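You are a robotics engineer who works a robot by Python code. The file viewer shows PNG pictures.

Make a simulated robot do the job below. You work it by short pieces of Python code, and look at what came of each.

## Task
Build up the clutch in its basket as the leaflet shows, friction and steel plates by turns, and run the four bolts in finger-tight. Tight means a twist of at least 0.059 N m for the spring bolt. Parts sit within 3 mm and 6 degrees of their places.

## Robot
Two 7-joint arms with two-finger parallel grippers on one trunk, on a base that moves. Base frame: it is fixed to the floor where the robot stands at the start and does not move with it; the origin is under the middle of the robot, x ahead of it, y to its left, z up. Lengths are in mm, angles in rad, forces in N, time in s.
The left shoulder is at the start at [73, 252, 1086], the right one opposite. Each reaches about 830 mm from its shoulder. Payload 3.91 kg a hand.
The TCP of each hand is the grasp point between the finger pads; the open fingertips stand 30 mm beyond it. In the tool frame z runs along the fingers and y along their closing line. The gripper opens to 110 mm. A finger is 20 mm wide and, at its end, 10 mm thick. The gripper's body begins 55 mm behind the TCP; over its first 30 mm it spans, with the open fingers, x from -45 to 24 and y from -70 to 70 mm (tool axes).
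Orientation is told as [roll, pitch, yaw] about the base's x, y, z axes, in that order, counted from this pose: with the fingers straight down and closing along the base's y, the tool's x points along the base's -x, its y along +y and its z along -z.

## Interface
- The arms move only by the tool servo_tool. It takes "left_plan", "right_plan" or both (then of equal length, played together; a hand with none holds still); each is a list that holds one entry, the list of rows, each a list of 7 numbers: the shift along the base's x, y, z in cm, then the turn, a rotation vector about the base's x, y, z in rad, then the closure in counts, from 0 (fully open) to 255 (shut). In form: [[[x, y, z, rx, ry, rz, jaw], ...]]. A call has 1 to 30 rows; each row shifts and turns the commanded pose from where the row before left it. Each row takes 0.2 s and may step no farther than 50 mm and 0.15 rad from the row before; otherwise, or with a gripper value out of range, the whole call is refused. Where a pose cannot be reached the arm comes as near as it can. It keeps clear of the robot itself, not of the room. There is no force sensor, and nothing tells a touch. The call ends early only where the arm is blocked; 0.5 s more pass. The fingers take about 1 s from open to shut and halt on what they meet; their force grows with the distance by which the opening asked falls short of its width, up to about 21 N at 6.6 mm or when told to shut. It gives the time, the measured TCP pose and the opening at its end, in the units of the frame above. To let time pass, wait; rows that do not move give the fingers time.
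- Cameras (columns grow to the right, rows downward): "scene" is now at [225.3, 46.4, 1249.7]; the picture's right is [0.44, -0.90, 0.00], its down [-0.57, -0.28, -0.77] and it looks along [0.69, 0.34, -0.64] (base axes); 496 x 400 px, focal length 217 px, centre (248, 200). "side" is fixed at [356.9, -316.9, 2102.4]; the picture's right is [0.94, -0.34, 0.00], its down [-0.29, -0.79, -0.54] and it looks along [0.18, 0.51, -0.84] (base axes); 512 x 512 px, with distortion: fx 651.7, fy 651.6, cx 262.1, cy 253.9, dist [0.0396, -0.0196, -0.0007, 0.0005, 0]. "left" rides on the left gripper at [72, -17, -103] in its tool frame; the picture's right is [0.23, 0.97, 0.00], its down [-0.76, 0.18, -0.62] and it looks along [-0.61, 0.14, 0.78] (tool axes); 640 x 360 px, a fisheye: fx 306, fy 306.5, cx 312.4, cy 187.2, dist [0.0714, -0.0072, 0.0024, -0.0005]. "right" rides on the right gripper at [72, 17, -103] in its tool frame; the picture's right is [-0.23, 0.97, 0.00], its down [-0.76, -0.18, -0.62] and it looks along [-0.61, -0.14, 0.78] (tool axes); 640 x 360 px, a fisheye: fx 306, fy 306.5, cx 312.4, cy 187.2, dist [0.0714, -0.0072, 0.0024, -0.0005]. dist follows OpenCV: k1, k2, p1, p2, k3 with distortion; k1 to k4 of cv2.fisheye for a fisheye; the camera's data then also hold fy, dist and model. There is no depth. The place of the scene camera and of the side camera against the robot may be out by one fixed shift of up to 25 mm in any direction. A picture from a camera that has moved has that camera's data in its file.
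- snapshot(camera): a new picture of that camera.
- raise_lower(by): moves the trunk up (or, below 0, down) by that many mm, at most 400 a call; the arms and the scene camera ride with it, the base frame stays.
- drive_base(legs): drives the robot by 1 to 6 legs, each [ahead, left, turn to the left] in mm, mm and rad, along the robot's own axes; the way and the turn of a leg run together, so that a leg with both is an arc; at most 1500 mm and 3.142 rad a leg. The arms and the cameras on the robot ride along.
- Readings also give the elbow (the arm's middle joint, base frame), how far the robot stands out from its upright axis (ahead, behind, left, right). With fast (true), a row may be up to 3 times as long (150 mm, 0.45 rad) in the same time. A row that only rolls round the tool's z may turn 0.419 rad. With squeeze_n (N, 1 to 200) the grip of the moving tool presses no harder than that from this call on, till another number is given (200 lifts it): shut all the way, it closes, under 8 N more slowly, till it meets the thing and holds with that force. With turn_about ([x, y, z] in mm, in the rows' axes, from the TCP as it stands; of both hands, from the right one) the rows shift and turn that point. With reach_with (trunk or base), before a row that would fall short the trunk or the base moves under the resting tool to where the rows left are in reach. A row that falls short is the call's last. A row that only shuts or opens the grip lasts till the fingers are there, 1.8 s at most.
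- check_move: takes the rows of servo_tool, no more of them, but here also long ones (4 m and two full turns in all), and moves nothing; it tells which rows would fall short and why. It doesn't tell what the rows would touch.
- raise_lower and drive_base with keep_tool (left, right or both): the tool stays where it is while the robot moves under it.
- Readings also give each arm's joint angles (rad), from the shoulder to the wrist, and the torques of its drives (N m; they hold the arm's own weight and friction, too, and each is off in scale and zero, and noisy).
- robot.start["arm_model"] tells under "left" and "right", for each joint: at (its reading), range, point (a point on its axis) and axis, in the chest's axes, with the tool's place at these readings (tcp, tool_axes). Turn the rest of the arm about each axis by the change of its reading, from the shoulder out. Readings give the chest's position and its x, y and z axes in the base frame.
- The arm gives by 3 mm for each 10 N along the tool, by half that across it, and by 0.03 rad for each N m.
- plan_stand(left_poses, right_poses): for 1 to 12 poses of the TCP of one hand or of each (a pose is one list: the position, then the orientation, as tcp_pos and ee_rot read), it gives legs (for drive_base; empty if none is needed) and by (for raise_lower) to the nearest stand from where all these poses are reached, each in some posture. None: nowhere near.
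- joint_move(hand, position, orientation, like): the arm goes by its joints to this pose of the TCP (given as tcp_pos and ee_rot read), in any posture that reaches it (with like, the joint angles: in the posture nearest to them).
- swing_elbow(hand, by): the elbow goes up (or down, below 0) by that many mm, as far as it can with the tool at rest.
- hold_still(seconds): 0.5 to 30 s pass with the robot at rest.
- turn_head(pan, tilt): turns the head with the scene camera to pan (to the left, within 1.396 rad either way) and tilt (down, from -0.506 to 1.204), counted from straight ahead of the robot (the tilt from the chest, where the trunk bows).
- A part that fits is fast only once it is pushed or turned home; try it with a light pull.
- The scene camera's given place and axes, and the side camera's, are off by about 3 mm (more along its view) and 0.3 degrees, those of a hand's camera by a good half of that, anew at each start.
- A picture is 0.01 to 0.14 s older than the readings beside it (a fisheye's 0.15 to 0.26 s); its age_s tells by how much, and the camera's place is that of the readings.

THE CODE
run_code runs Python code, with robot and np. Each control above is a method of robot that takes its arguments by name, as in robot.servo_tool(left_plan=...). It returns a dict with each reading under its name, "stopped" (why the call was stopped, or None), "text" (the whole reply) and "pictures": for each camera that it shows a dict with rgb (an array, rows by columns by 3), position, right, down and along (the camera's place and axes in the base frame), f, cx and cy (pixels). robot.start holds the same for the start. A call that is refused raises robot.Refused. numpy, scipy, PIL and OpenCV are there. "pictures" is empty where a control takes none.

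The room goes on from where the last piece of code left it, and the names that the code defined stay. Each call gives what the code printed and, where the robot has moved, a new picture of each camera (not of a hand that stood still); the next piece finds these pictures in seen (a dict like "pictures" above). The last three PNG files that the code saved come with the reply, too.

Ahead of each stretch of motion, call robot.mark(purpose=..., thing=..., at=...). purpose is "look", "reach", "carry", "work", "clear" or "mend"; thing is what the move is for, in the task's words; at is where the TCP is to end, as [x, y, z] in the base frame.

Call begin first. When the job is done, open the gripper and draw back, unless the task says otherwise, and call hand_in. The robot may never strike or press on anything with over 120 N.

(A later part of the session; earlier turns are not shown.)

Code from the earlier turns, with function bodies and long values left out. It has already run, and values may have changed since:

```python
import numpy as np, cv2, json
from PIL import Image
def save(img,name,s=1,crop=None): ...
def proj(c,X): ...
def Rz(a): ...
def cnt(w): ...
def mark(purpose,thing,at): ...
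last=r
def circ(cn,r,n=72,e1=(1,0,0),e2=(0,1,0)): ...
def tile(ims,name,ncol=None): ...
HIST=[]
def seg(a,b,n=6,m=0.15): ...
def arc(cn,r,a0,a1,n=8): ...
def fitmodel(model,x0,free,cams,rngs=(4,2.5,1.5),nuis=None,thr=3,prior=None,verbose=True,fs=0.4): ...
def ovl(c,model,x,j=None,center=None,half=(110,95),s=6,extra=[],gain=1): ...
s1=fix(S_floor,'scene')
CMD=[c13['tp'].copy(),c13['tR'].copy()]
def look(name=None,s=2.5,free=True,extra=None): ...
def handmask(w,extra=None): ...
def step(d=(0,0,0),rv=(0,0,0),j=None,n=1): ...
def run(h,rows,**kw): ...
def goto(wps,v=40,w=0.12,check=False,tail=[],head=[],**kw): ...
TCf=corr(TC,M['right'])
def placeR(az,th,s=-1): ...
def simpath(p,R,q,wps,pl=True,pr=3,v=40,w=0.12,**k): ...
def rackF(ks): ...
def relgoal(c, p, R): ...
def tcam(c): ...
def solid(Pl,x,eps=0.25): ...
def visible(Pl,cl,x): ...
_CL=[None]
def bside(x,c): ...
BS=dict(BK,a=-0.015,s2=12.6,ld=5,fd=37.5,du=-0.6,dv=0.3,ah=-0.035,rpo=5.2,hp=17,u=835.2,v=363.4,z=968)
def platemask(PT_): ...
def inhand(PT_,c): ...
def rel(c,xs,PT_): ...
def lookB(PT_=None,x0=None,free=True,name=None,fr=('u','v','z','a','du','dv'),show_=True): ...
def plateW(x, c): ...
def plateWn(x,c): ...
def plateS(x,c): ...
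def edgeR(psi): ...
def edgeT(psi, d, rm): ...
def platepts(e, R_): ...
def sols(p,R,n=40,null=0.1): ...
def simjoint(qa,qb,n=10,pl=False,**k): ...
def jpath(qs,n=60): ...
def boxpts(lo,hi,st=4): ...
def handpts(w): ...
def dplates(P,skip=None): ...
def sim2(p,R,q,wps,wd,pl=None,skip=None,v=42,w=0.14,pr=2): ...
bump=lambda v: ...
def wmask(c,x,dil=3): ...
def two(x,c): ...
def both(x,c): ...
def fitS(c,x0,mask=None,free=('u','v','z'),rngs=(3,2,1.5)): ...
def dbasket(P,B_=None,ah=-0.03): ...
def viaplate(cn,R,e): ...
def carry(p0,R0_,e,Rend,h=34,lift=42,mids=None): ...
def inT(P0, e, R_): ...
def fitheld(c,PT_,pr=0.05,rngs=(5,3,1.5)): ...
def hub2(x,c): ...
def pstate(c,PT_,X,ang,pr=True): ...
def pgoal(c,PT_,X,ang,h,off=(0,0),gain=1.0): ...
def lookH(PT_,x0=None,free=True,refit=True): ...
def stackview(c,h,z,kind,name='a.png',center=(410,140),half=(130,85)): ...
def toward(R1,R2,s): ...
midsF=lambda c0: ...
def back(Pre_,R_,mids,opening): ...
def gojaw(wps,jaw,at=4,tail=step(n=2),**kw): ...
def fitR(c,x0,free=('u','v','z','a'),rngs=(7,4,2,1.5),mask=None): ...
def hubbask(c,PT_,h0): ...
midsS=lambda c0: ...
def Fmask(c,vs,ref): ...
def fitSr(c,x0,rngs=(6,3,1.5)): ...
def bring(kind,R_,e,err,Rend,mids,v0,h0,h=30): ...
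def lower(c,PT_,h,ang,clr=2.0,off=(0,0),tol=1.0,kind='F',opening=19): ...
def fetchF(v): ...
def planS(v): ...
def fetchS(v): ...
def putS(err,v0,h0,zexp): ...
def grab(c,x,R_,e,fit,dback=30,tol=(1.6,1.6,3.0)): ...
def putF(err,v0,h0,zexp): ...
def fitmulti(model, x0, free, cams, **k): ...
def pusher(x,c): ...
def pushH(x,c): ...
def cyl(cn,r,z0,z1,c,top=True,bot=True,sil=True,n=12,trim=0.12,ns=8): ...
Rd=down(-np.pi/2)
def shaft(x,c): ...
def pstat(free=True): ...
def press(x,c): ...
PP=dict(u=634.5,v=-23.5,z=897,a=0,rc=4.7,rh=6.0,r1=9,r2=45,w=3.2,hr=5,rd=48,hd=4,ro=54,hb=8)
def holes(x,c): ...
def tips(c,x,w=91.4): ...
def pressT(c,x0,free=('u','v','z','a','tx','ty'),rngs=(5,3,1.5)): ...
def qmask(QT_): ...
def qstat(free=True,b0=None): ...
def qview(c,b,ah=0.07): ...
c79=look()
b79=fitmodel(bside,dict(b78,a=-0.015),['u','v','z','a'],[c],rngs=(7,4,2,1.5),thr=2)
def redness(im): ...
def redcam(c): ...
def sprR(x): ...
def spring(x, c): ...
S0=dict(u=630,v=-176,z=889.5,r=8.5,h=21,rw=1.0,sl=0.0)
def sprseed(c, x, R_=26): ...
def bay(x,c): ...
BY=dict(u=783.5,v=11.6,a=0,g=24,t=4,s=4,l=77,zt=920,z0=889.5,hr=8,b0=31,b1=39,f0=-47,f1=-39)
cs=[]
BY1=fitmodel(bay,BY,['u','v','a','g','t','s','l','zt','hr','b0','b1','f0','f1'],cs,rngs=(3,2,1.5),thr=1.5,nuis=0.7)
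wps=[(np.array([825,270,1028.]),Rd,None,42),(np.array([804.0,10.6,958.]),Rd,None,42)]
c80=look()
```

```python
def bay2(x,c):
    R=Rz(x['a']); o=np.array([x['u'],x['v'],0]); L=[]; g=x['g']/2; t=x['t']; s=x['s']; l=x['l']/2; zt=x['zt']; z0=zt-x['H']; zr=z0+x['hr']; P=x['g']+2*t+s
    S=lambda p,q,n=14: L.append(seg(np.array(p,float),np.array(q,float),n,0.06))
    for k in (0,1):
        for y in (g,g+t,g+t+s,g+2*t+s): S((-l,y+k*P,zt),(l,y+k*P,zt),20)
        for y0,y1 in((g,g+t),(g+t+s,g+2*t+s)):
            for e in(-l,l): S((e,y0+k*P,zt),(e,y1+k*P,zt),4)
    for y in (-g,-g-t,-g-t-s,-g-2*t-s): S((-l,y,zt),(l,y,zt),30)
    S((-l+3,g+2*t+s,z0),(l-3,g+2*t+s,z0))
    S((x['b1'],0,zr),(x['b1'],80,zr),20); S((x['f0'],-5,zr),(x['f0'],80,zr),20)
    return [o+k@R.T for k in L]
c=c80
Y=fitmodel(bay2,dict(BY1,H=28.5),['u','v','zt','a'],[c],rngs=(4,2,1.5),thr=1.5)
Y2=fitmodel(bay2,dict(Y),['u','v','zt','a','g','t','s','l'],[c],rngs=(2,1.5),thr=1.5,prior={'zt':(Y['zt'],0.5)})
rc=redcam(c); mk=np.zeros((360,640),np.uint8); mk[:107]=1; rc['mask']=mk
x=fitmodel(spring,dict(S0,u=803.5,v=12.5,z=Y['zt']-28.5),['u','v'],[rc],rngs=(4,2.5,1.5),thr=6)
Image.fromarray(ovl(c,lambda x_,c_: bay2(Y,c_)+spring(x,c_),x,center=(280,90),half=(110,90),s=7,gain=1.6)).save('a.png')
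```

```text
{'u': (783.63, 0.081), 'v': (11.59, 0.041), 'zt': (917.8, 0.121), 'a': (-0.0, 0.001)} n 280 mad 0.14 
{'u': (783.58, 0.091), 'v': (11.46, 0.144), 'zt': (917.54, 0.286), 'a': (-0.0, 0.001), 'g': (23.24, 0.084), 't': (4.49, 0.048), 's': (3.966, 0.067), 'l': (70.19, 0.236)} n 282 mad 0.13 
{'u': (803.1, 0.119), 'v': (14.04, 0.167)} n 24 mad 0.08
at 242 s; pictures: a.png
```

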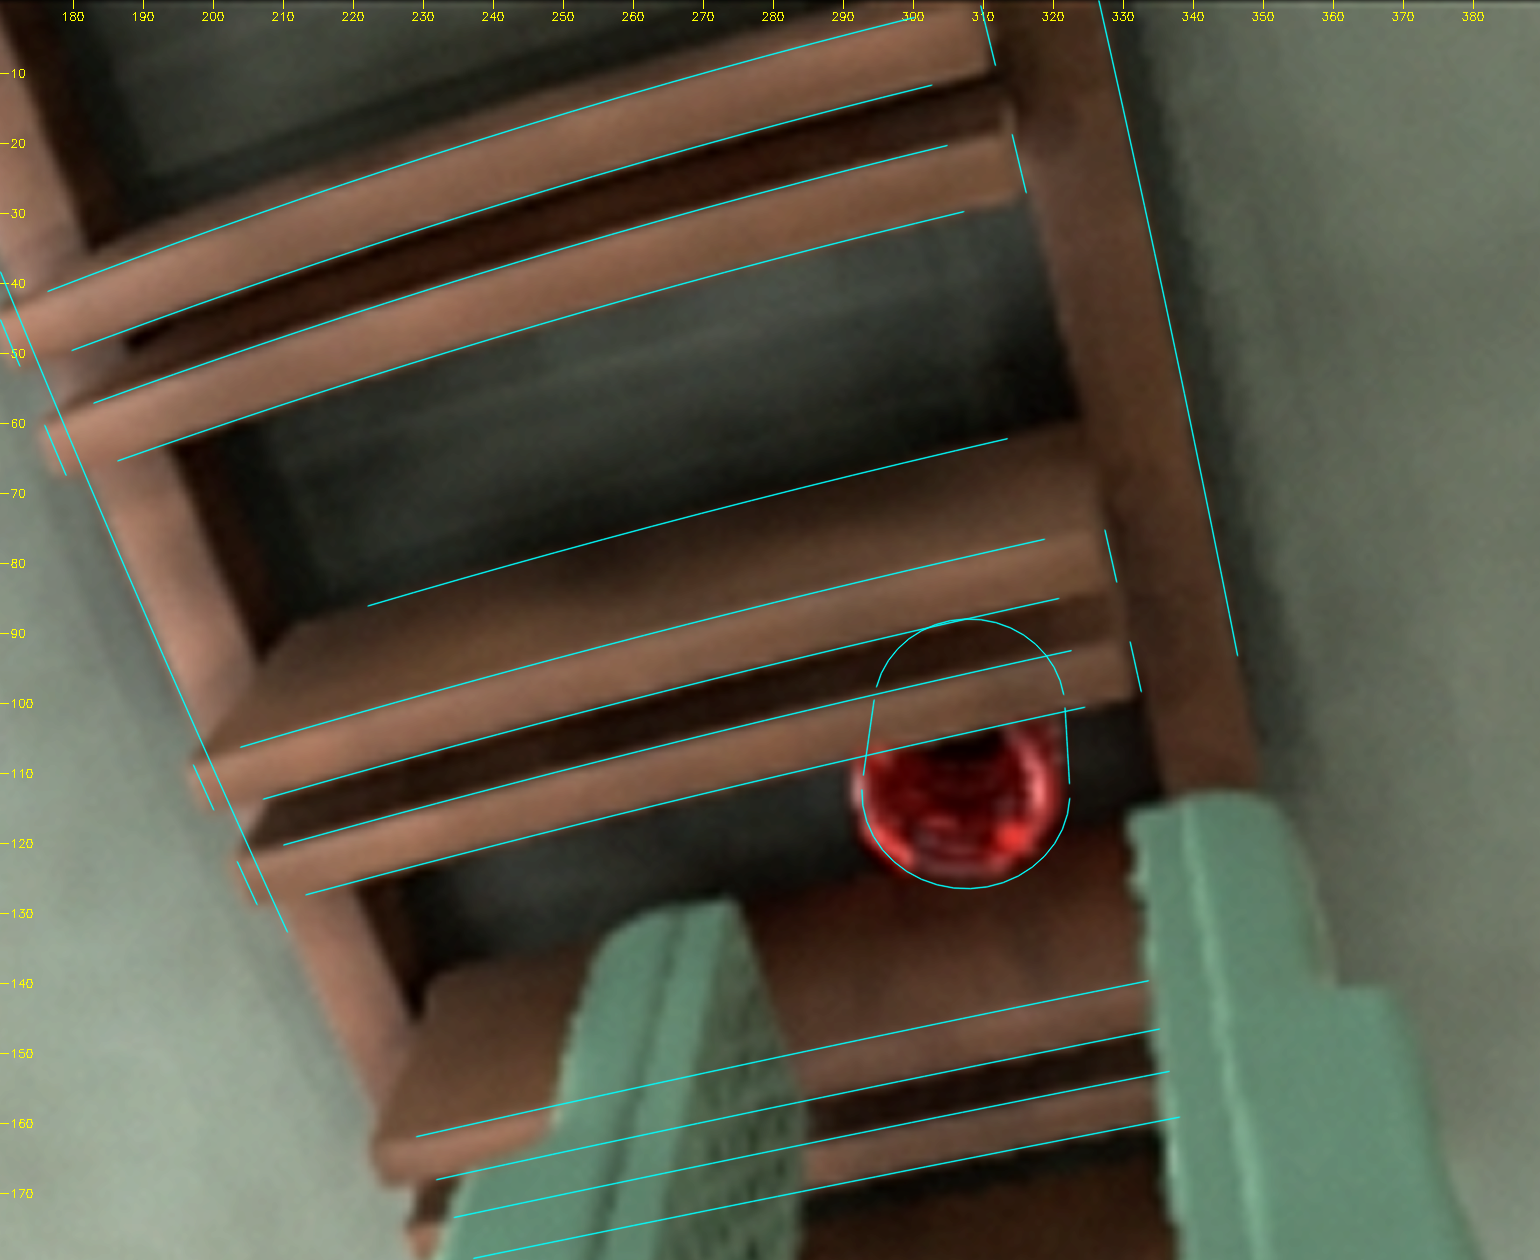

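```python
p,R=relgoal(c80,(803.4,11.7,949.5),Rd)
goto([(p,R,None,10)],tail=step(n=2))
c81=look(); c=c81
Y=fitmodel(bay2,dict(Y),['u','v','zt','a'],[c],rngs=(4,2,1.5),thr=1.5)
print('tcp - bay',(c['tp']-[Y['u']+19.4,Y['v'],Y['zt']]).round(2))
```

```text
right t 243.1 T [803.1  11.2 951.6] rpy [-0.004, 0.0, -1.574] open 26.9 q [ 1.82  1.4  -1.92  1.29 -1.47  1.26 -1.17] elb [ 521.  -71. 1230.] stop None {}
look 114 tcp [805.18  11.05 949.82] [-0.0021, 0.003, -1.5717] meas-cmd [ 0.62 -1.32  0.46] [0.003, 0.0021, -0.0009]
{'u': (784.49, 0.083), 'v': (10.54, 0.04), 'zt': (917.84, 0.109), 'a': (0.001, 0.001)} n 280 mad 0.14 
tcp - bay [ 1.29  0.51 31.97]
at 243 s; pictures: scene, right, side
```

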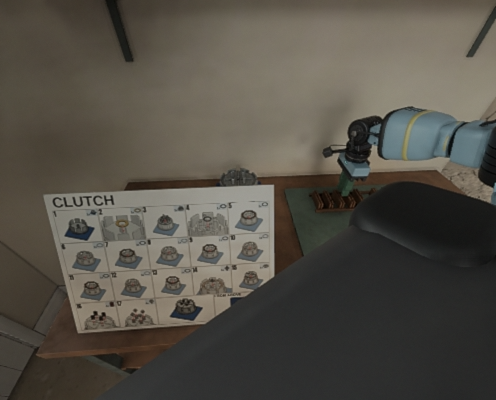

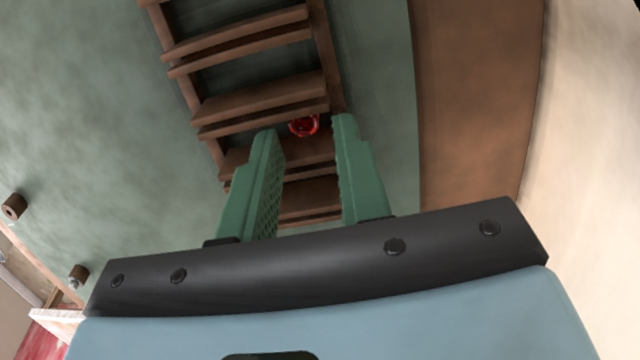

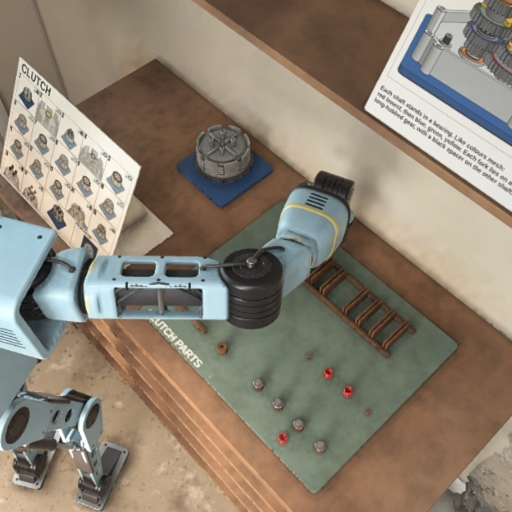

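```python
goto([(CMD[0]+[-0.8,-0.3,-20.0],Rd,None,10)],tail=step(n=2))
c82=look(); c=c82
Y=fitmodel(bay2,dict(Y),['u','v','zt','a'],[c],rngs=(4,2,1.5),thr=1.5)
print('tcp - bay',(c['tp']-[Y['u']+19.4,Y['v'],Y['zt']]).round(2),last['right_joint torques'])
save(c['rgb'][60:240,200:420],'a.png',6)
```

```text
right t 244.4 T [801.2  12.  930.2] rpy [-0.004, 0.0, -1.576] open 26.9 q [ 1.81  1.38 -2.    1.27 -1.44  1.19 -1.18] elb [ 528.  -70. 1229.] stop None {}
look 115 tcp [803.09  12.87 928.42] [-0.0014, 0.0014, -1.5741] meas-cmd [-0.82  1.13 -1.05] [0.0014, 0.0014, -0.0033]
{'u': (784.41, 0.081), 'v': (11.03, 0.038), 'zt': (917.66, 0.09), 'a': (0.0, 0.001)} n 256 mad 0.17 
tcp - bay [-0.72  1.84 10.76] [10.09, -1.25, 7.46, -0.74, 0.13, -0.21, 0.04]
at 244 s; pictures: scene, right, side, a.png
```

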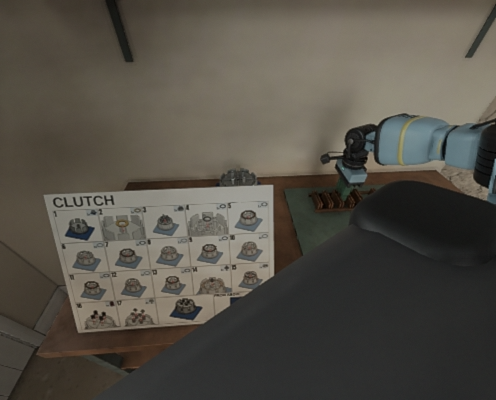

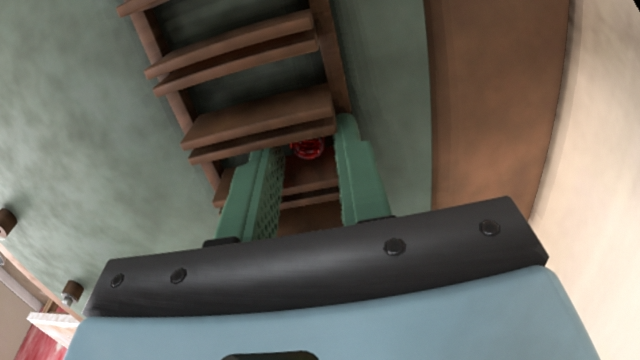

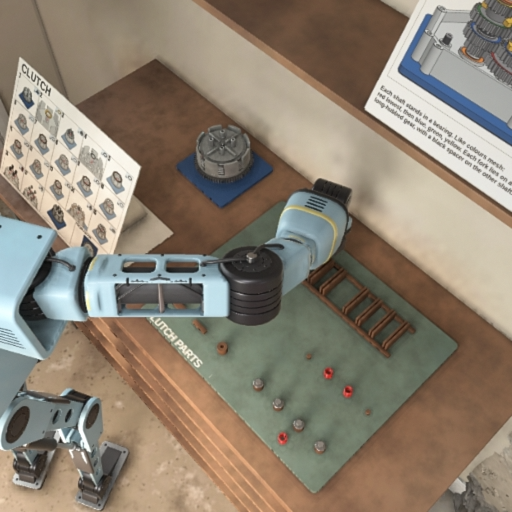

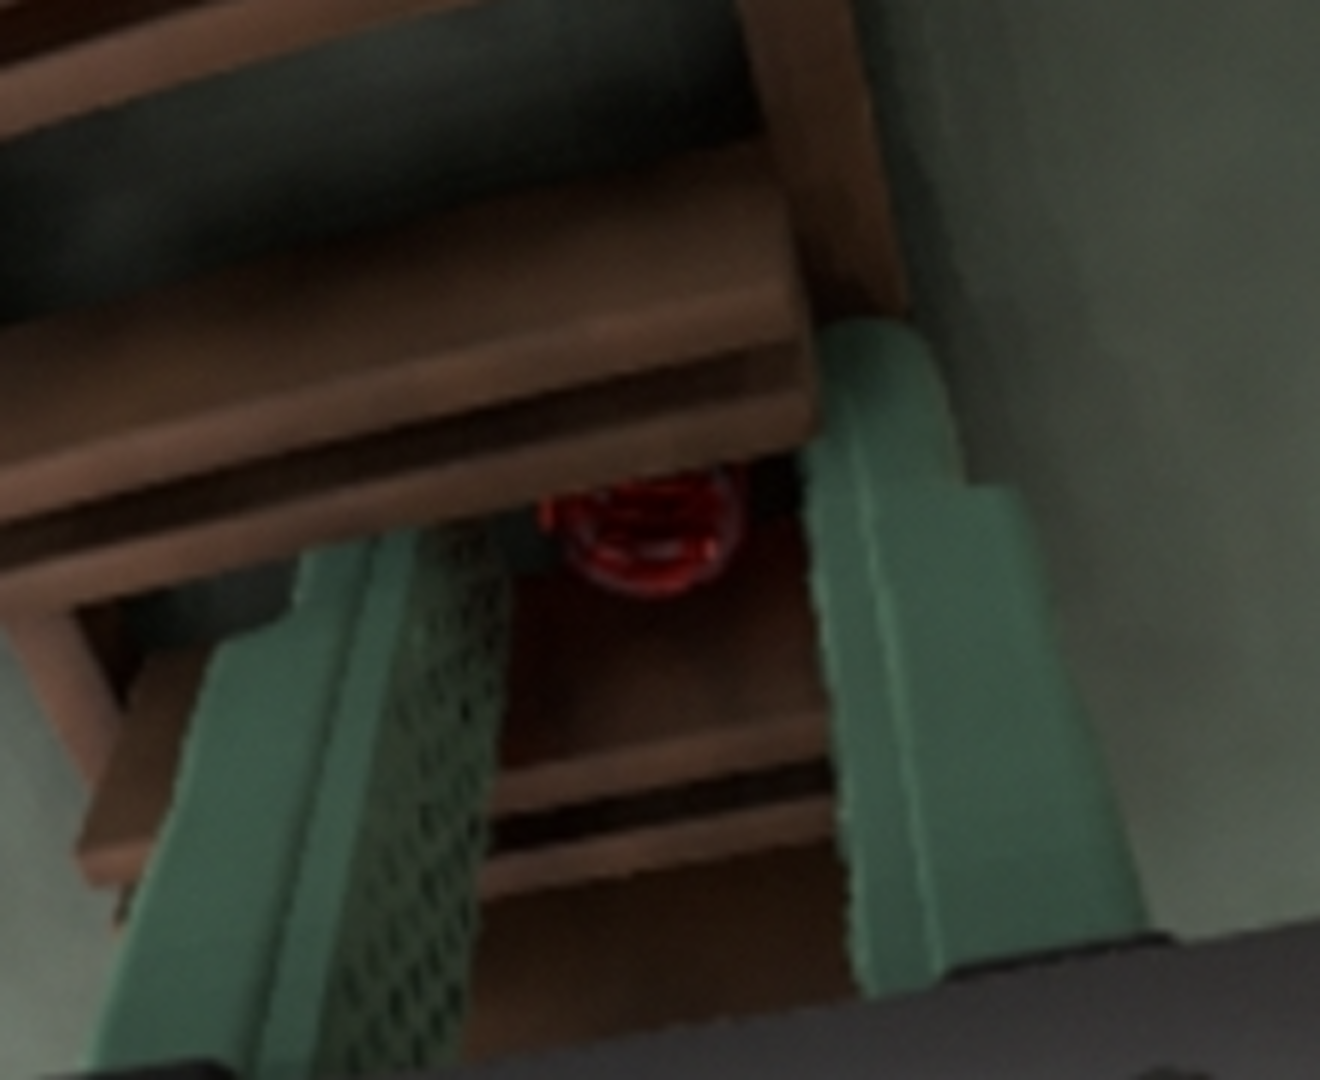

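```python
run('right',step((0.9,-1.0,0.3),j=cnt(27))+step(j=255)+step(n=1,j=255))
print(last['right_opening'])
if 12<last['right_opening']<18:
    mark('carry','spring',(853,344,1004))
    goto([(CMD[0]+[0,0,12],None,None,12),(CMD[0]+[0,0,45],None,None,33)],tail=step(n=2))
c83=look(); c=c83
save(c['rgb'][60:240,200:420],'a.png',6)
```

```text
right t 245.3 T [803.4  12.5 929.1] rpy [0.003, 0.004, -1.574] open 15.2 q [ 1.81  1.38 -1.99  1.26 -1.44  1.19 -1.18] elb [ 528.  -70. 1229.] stop None {}
15.2
right t 246.3 T [803.9  12.9 976. ] rpy [0.001, 0.004, -1.574] open 15.2 q [ 1.89  1.42 -1.93  1.32 -1.49  1.32 -1.16] elb [ 518.  -79. 1238.] stop None {}
look 116 tcp [803.8   12.02 975.2 ] [0.0015, 0.0011, -1.5728] meas-cmd [-0.81  1.01  0.69] [0.0008, -0.0017, -0.0013]
at 246 s; pictures: scene, right, side, a.png
```

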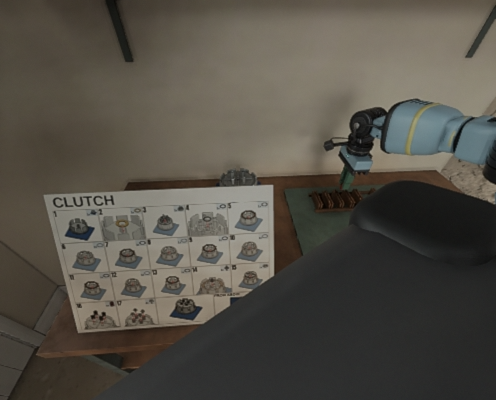

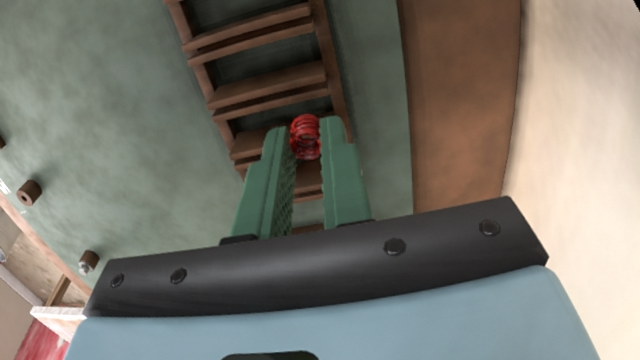

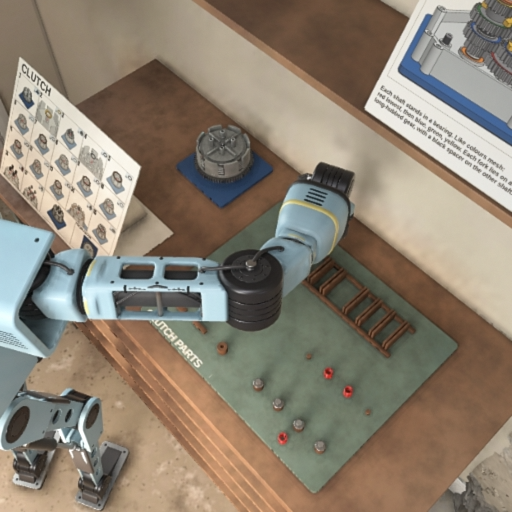

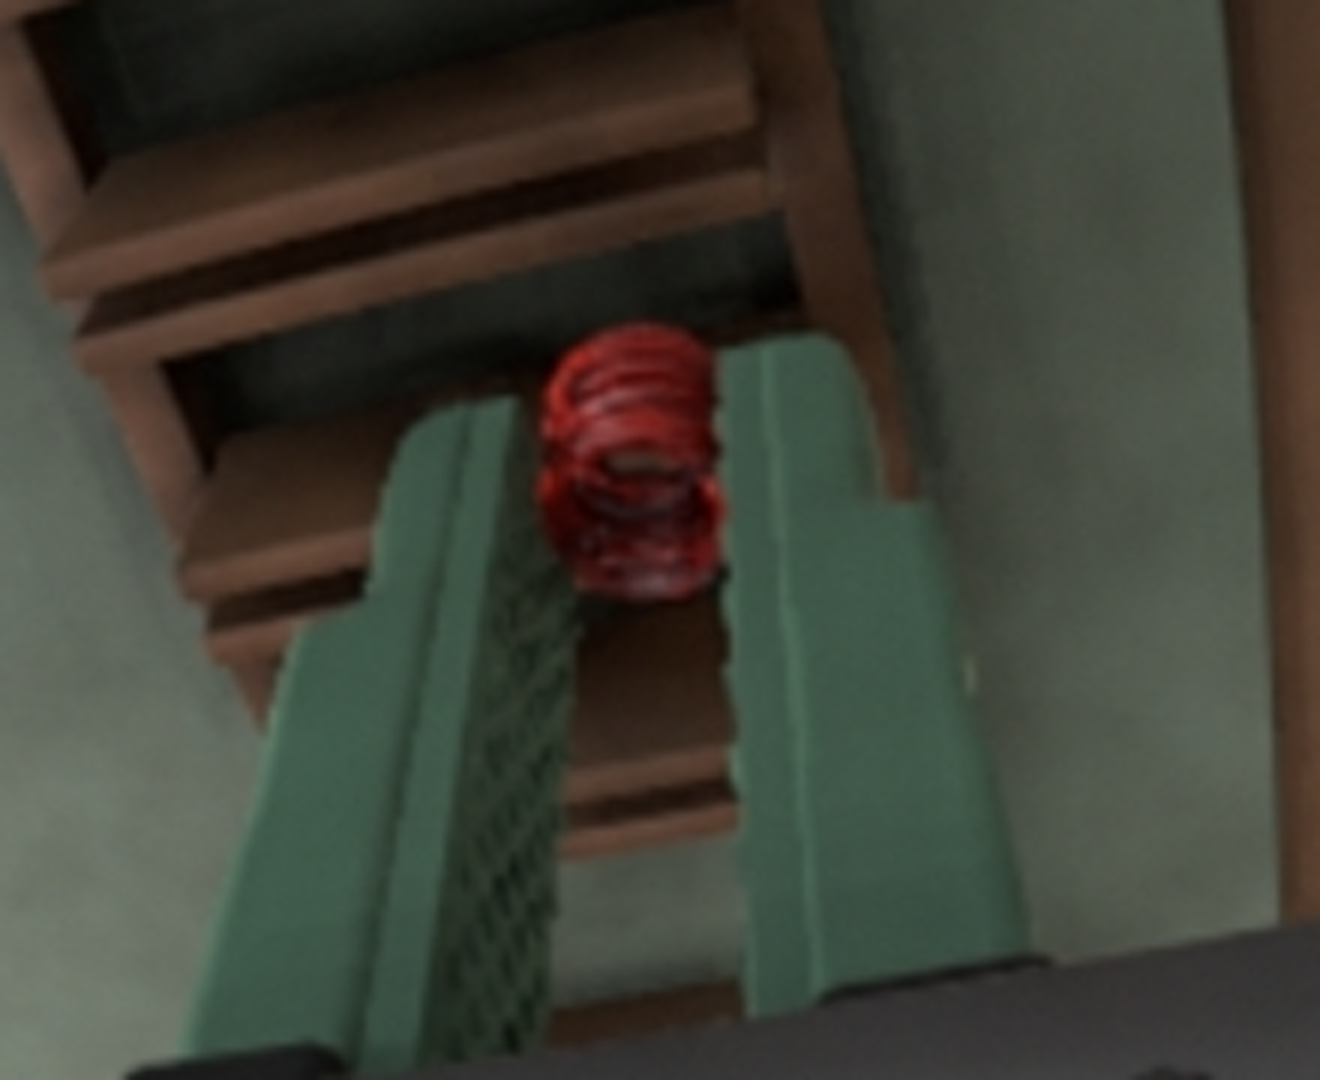

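```python
wps=[(np.array([830,230,1034.]),Rd,None,42),(np.array([853.3,343.0,1031.]),Rd,None,38)]
goto(wps,tail=step(n=2))
c84=look(); c=c84
save(c['rgb'][0:260,150:470],'a.png',5)
```

```text
right t 248.8 T [ 853.1  345.  1029.5] rpy [0.001, 0.004, -1.576] open 15.2 q [ 1.87  0.66 -1.85  0.95 -1.38  1.42 -0.77] elb [ 619.  143. 1261.] stop None {}
look 117 tcp [ 853.43  344.22 1028.47] [0.0033, -0.0003, -1.5732] meas-cmd [ 0.13  1.22 -2.53] [-0.0003, -0.0033, -0.0024]
at 249 s; pictures: scene, right, side, a.png
```

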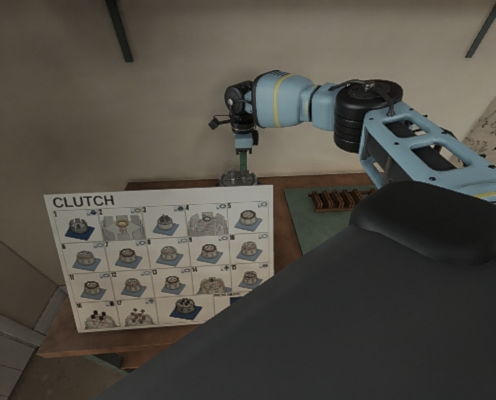

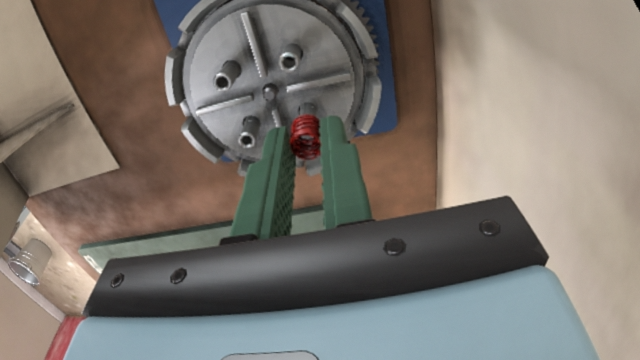

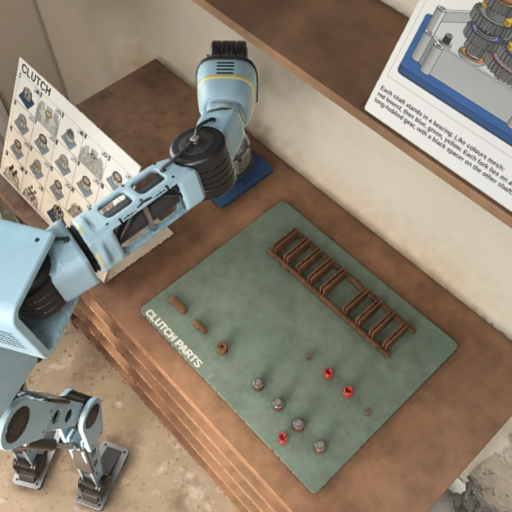

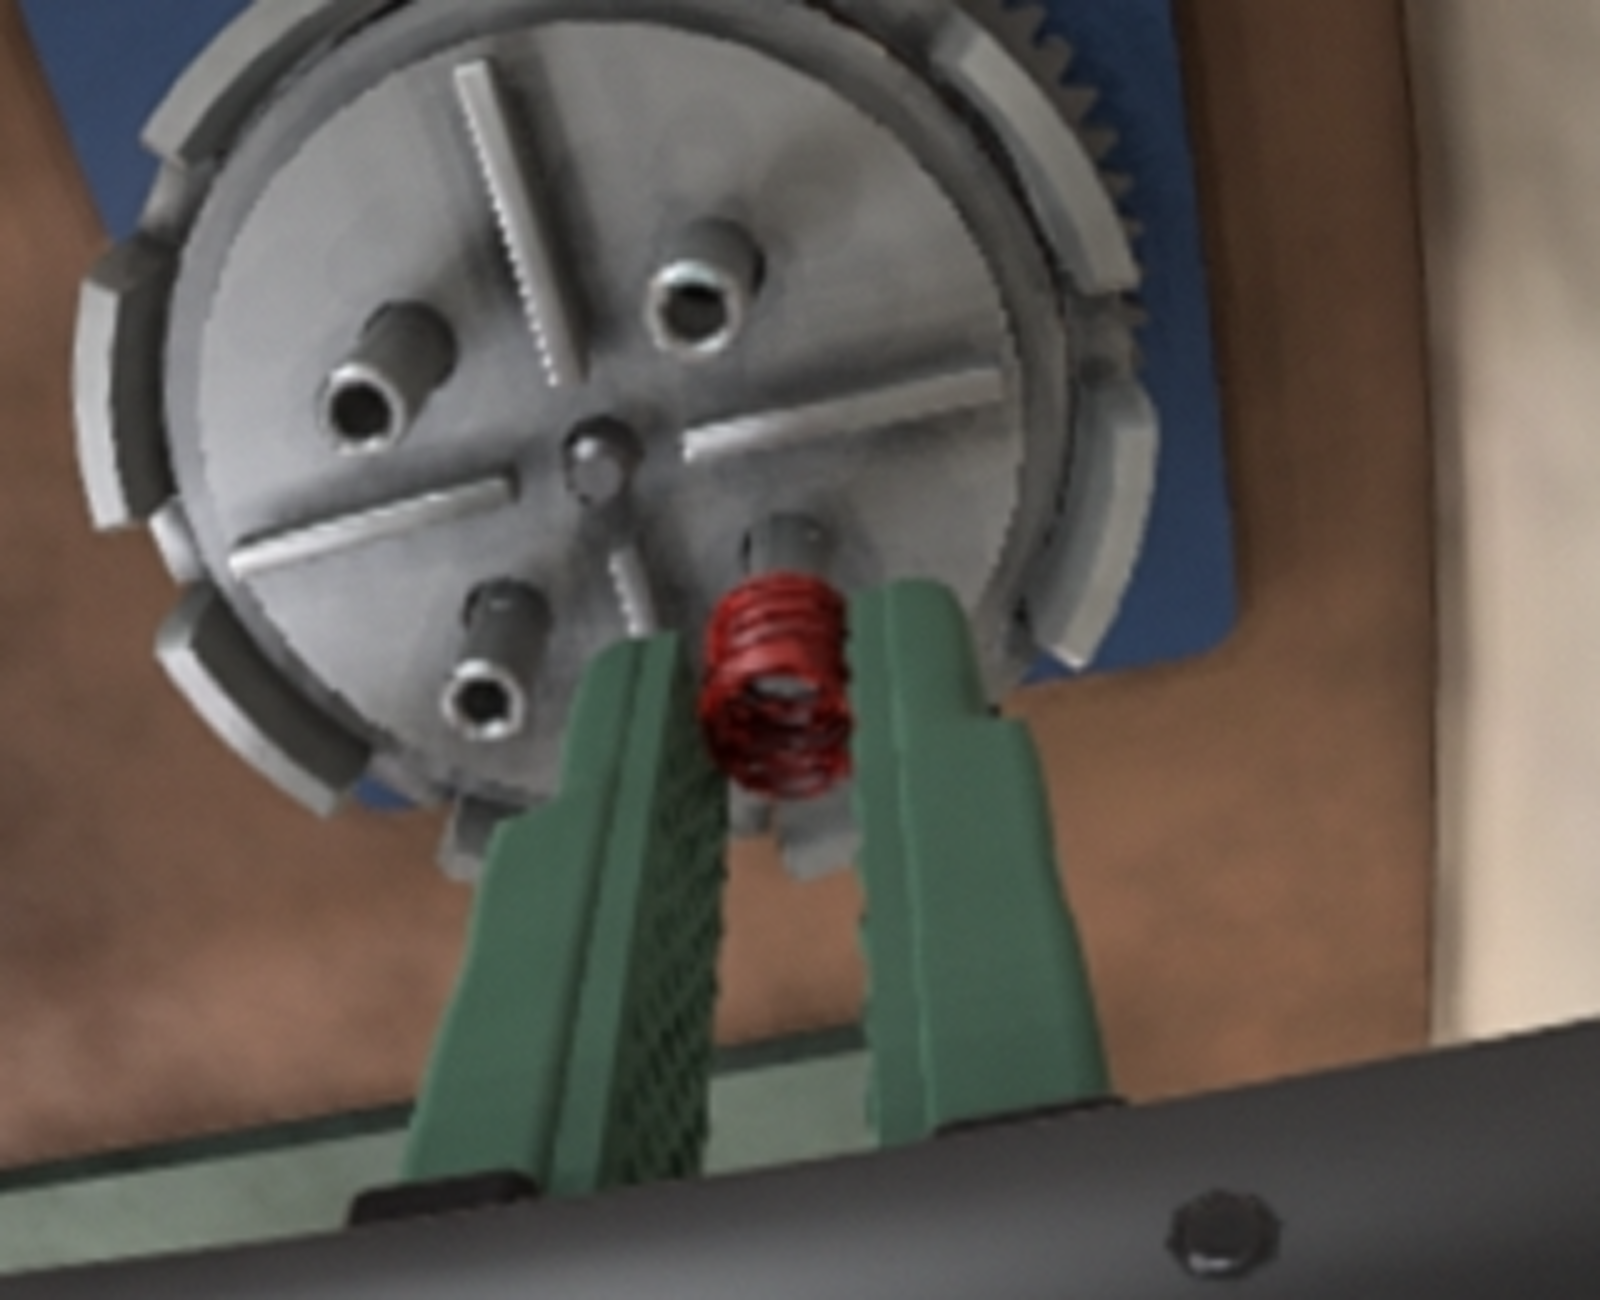

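```python
def postxy(x,k):
    a=x['ah']+np.pi/4+k*np.pi/2; return np.array([x['u']+25*np.cos(a),x['v']+25*np.sin(a),x['z']+x['hp']])
def posts(x,c):
    if c is not None: _CL[0]=c['position']
    L=[]
    for k in range(4):
        if k in x.get('skip',()): continue
        pc=postxy(x,k); L.append(circ(pc+[0,0,-x.get('dz',0.3)],x['pi'],20)); d=(_CL[0]-pc); an=np.arctan2(-d[1],-d[0]); L.append(arc(pc+[0,0,-0.4],x['rpo'],an-1.4,an+1.4,10))
    return L
def rimonly(x,c):
    cn=np.array([x['u'],x['v'],x['z']]); L=[]
    for k in range(8):
        a=x['a']+k*np.pi/4
        for r in (BS['ri'],BS['ro']):
            h=np.arcsin(BS['sw']/2/r); L.append(arc(cn,r,a+h+0.03,a+np.pi/4-h-0.03,10))
    return L
def asm(x,c):
    # z: rim height; (u,v): centre of the posts
    p=press(dict(PP,u=x['u']+x['pu'],v=x['v']+x['pv'],z=x['z']-x['hz'],a=x['ah']+x['pa']),c)
    return posts(x,c)+p[5:]+rimonly(dict(u=x['u']+x['bu'],v=x['v']+x['bv'],z=x['z'],a=x['ab']),c)
AS=dict(u=b79['u'],v=b79['v'],z=b79['z'],ah=0.0,hp=16.8,pi=3.0,rpo=5.0,pu=0,pv=0,pa=-0.012,hz=3.2,bu=0,bv=0,ab=-0.015)
A79=fitmodel(asm,AS,['u','v','z','ah','hp','pi','rpo','pu','pv','pa','hz','bu','bv'],[c79],rngs=(3,2,1.5),thr=2)
def redmask(c,d=5):
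    return cv2.dilate(cv2.morphologyEx((redcam(c)['rgb'][...,0]>150).astype(np.uint8),cv2.MORPH_CLOSE,np.ones((13,13),np.uint8)),np.ones((d,d),np.uint8))
c=c84; c['mask']=np.maximum(handmask(c['open']),redmask(c))
A84=fitmodel(asm,dict(A79),['u','v','z','ah'],[c],rngs=(6,3,2,1.5),thr=2)
A84b=fitmodel(asm,dict(A84),['u','v','z','ah','hp','pu','pv','pa','hz','bu','bv'],[c],rngs=(2,1.5),thr=2)
# spring in the tool frame
FL=np.diag([1.,-1,-1])
ST0=dict(S0,u=2,v=-0.4,z=39.7,R=FL)
def sprT(c,x0,free=('u','v')):
    rc=redcam(tcam(c)); m=np.zeros((360,640),np.uint8); w=c['open']
    pts=np.array([[x,w/2+t,z] for x in(-10,10) for t in(0,10) for z in (30.3,0)],float); cv2.fillConvexPoly(m,cv2.convexHull(proj(TCf,pts).round().astype(np.int32)),1); rc['mask']=cv2.dilate(m,np.ones((5,5),np.uint8))
    return fitmodel(spring,x0,list(free),[rc],rngs=(4,2.5,1.5),thr=6)
s1=sprT(c,ST0); s2=sprT(c,s1,('u','v','r','h')); s3=sprT(c,s1,('u','v','tx','ty'))
foot=c['tp']+c['tR']@np.array([s1[k] for k in 'uvz']); print('foot - post',(foot-postxy(A84,3)).round(2))
Image.fromarray(ovl(c,asm,A84,center=(280,95),half=(115,90),s=7,gain=1.2,extra=[k@c['tR'].T+c['tp'] for k in spring(s1,TCf)])).save('a.png')
```

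```text
{'u': (837.11, 0.067), 'v': (363.01, 0.158), 'z': (966.88, 0.116), 'ah': (0.021, 0.002), 'hp': (17.27, 0.336), 'pi': (3.049, 0.047), 'rpo': (3.07, 0.079), 'pu': (0.032, 0.079), 'pv': (-0.495, 0.168), 'pa': (-0.034, 0.003), 'hz': (3.193, 0.185), 'bu': (0.263, 0.089), 'bv': (-0.988, 0.168)} n 586 mad 0.24 
{'u': (835.41, 0.033), 'v': (362.36, 0.038), 'z': (968.22, 0.092), 'ah': (0.022, 0.002)} n 438 mad 0.26 
{'u': (835.39, 0.12), 'v': (362.18, 0.126), 'z': (968.2, 0.128), 'ah': (0.02, 0.002), 'hp': (17.11, 0.384), 'pu': (0.043, 0.128), 'pv': (-0.248, 0.137), 'pa': (-0.029, 0.003), 'hz': (3.342, 0.208), 'bu': (0.264, 0.132), 'bv': (-0.741, 0.147)} n 440 mad 0.23 
{'u': (1.109, 0.113), 'v': (-0.501, 0.102)} n 39 mad 0.32 
{'u': (0.325, 0.392), 'v': (-0.169, 0.192), 'r': (8.76, 0.332), 'h': (16.46, 1.005)} n 40 mad 0.27 
Traceback (most recent call last):
  File "code167", line 35, in <module>
    s1=sprT(c,ST0); s2=sprT(c,s1,('u','v','r','h')); s3=sprT(c,s1,('u','v','tx','ty'))
                                                        ~~~~^^^^^^^^^^^^^^^^^^^^^^^^^^
  File "code167", line 34, in sprT
    return fitmodel(spring,x0,list(free),[rc],rngs=(4,2.5,1.5),thr=6)
  File "code28", line 47, in fitmodel
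    s=least_squares(f,np.r_[[x[k] for k in free],d.ravel()[:nn]],x_scale='jac'); f(s.x)
                             ~^^^
KeyError: 'tx'
at 249 s; pictures: none, as the robot has not moved
```

```python
def posts(x,c):
    if c is not None: _CL[0]=c['position']
    L=[]
    for k in range(4):
        if k in x.get('skip',()): continue
        pc=postxy(x,k); L.append(circ(pc+[0,0,-x.get('dz',0.2)],x['pi'],24))
    return L
def asm(x,c):
    p=press(dict(PP,u=x['u']+x['pu'],v=x['v']+x['pv'],z=x['z']-x['hz'],a=x['ah']+x['pa']),c)
    return posts(x,c)+p[5:]+rimonly(dict(u=x['u']+x['bu'],v=x['v']+x['bv'],z=x['z'],a=x['ab']),c)
A79=fitmodel(asm,dict(A79,hp=16.8,rpo=5.0),['u','v','z','ah','pi','pu','pv','pa','hz','bu','bv'],[c79],rngs=(2,1.5),thr=2)
c=c84
A84=fitmodel(asm,dict(A79),['u','v','z','ah'],[c],rngs=(6,3,2,1.5),thr=2)
ST0.update(tx=0.,ty=0.)
s1=sprT(c,ST0); s3=sprT(c,s1,('u','v','tx','ty'))
foot=c['tp']+c['tR']@np.array([s1[k] for k in 'uvz']); print('foot - post',(foot-postxy(A84,3)).round(2))
Image.fromarray(ovl(c,asm,A84,center=(280,95),half=(115,90),s=7,gain=1.2,extra=[k@c['tR'].T+c['tp'] for k in spring(s1,TCf)])).save('a.png')
tile([ovl(tcam(c),spring,s,half=32,s=14,gain=1.6) for s in (s1,s3)],'b.png')
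```

```text
{'u': (837.08, 0.057), 'v': (362.87, 0.083), 'z': (966.93, 0.11), 'ah': (0.021, 0.002), 'pi': (3.048, 0.043), 'pu': (0.064, 0.07), 'pv': (-0.354, 0.101), 'pa': (-0.035, 0.003), 'hz': (3.241, 0.181), 'bu': (0.301, 0.078), 'bv': (-0.839, 0.089)} n 562 mad 0.24 
{'u': (835.37, 0.034), 'v': (362.24, 0.038), 'z': (968.25, 0.094), 'ah': (0.022, 0.002)} n 424 mad 0.26 
{'u': (1.109, 0.113), 'v': (-0.501, 0.102)} n 39 mad 0.32 
{'u': (0.828, 0.181), 'v': (-0.799, 0.161), 'tx': (0.055, 0.015), 'ty': (0.059, 0.019)} n 41 mad 0.24 
foot - post [-0.37  0.36  3.71]
at 249 s; pictures: a.png, b.png
```

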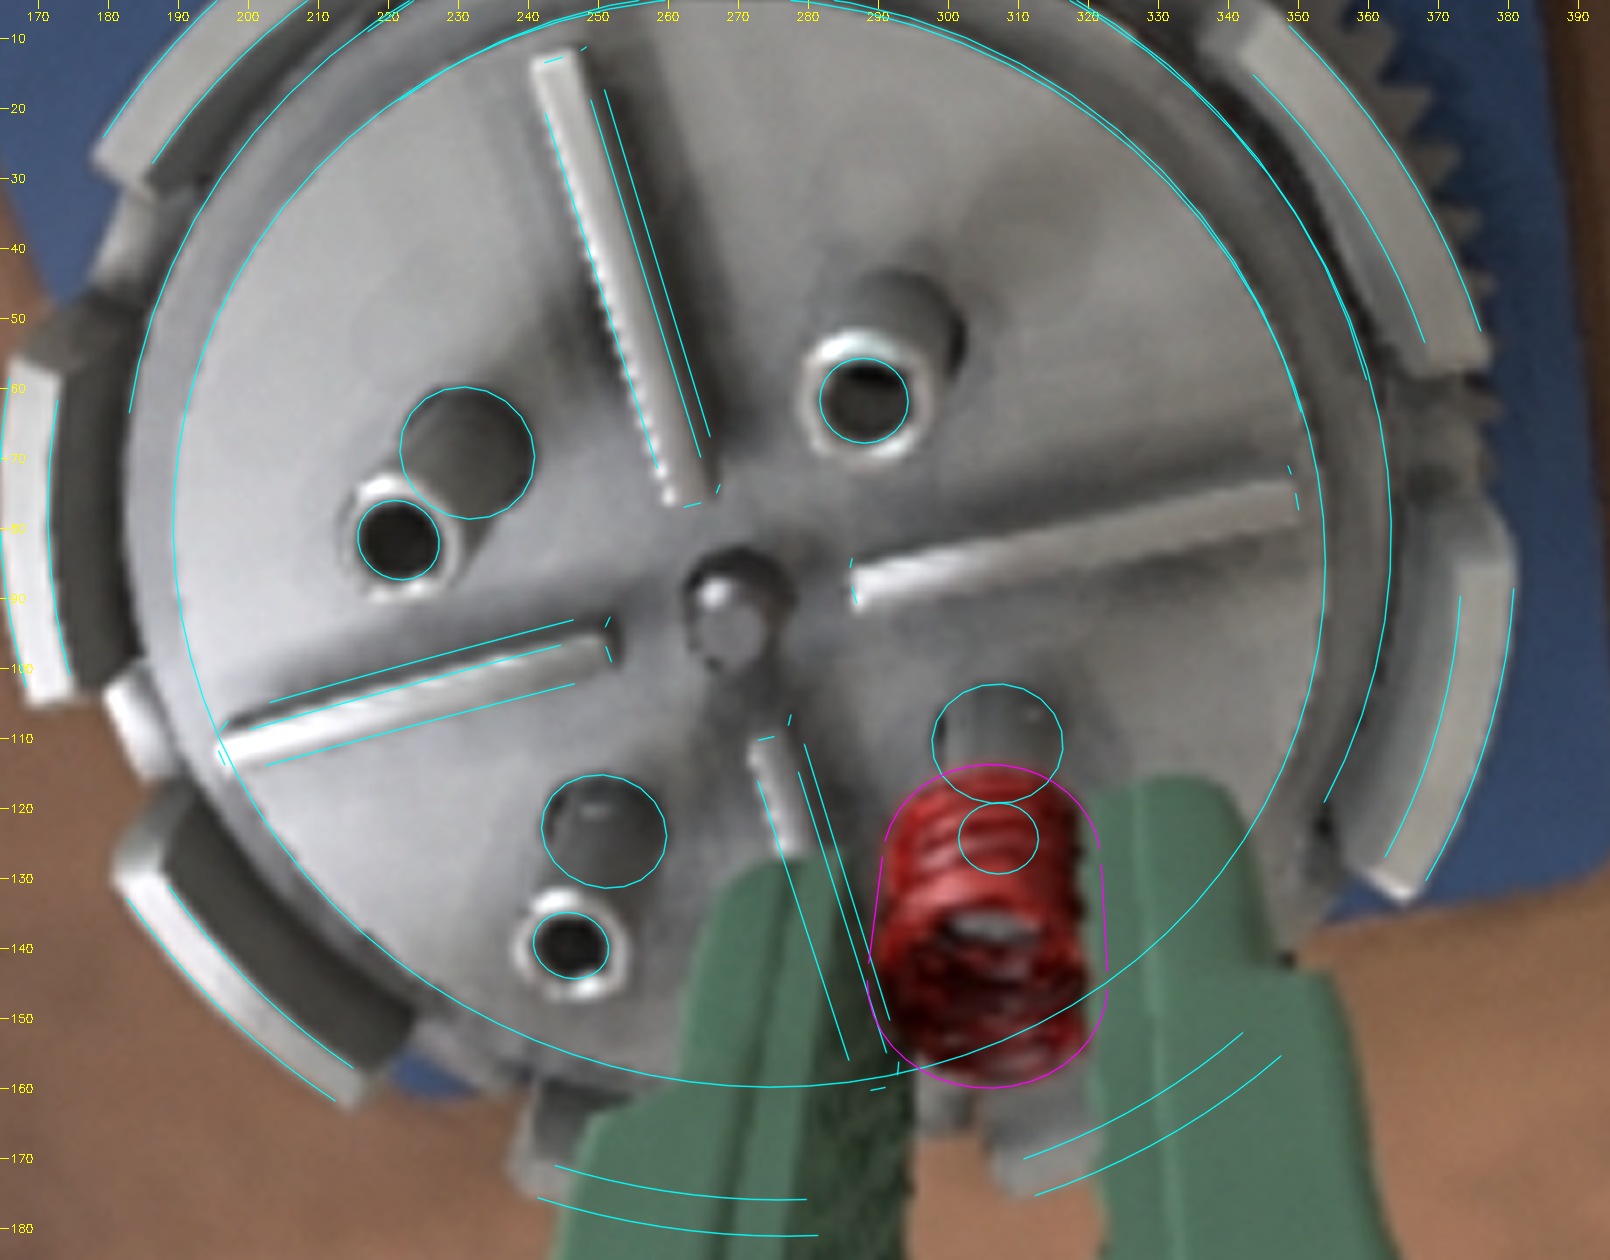

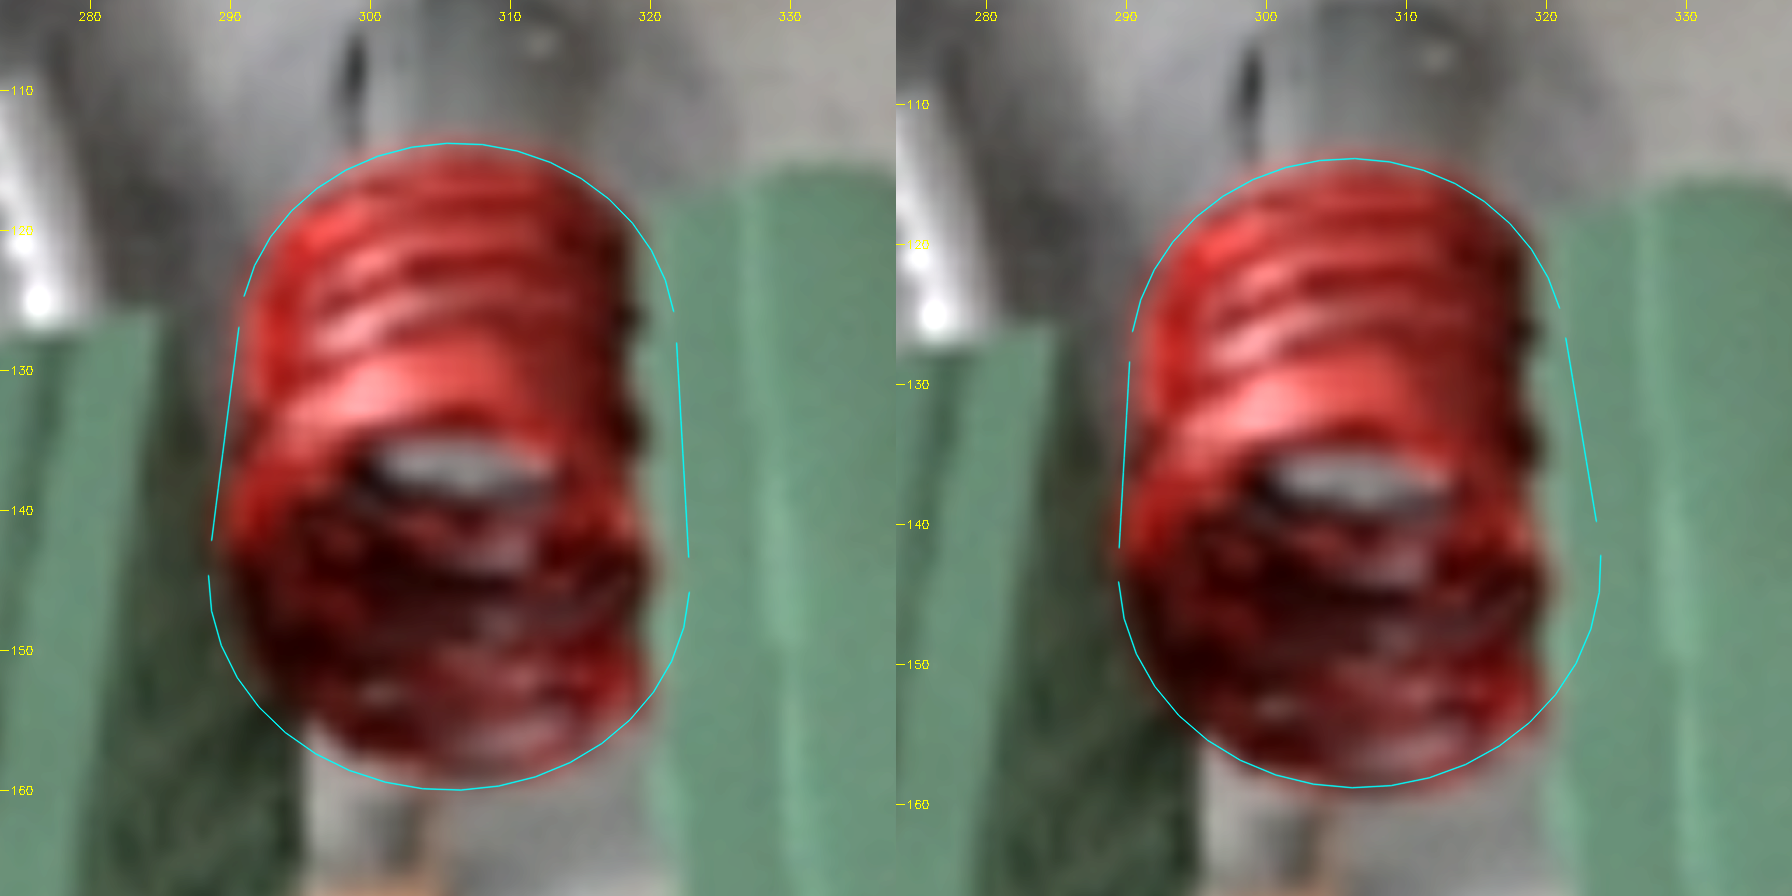

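```python
def sstat(k,s0,A0,free=True,name='a.png',refit=True):
    c=look(free=free); c['mask']=np.maximum(handmask(c['open']),redmask(c))
    A=fitmodel(asm,dict(A0),['u','v','z','ah'],[c],rngs=(6,3,2,1.5),thr=2)
    s=sprT(c,s0) if refit else s0
    foot=c['tp']+c['tR']@np.array([s[k_] for k_ in 'uvz']); d=foot-postxy(A,k); print('foot - post',d.round(2),'torques',last['right_joint torques'])
    if name: Image.fromarray(ovl(c,asm,A,center=(305,110),half=(115,90),s=5,gain=1.2,extra=[k_@c['tR'].T+c['tp'] for k_ in spring(s,TCf)])).save(name)
    return c,A,s,d
print(last['right_joint torques'])
goto([(CMD[0]+[0.3,-0.3,-8.0],None,None,4)],tail=step(n=2))
c85,A85,s1,d=sstat(3,s1,A84,free=False)
```

```text
[19.87, -1.07, 6.97, -0.96, 0.1, -0.05, 0.05]
right t 250.1 T [ 852.6  344.2 1023.4] rpy [0.001, 0.006, -1.576] open 15.2 q [ 1.86  0.67 -1.85  0.96 -1.38  1.41 -0.77] elb [ 619.  146. 1254.] stop None {}
look 118 tcp [ 854.74  342.75 1023.19] [0.0027, -0.0005, -1.5713] meas-cmd [ 1.11 -0.25  0.83] [-0.0005, -0.0021, -0.0001]
{'u': (836.11, 0.032), 'v': (361.96, 0.037), 'z': (968.91, 0.09), 'ah': (0.024, 0.002)} n 421 mad 0.24 
{'u': (1.07, 0.112), 'v': (-0.377, 0.11)} n 40 mad 0.36 
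foot - post [ 0.27 -0.91 -2.22] torques [20.6, -1.48, 6.94, -1.46, -0.07, 0.08, 0.01]
at 250 s; pictures: scene, right, side, a.png
```

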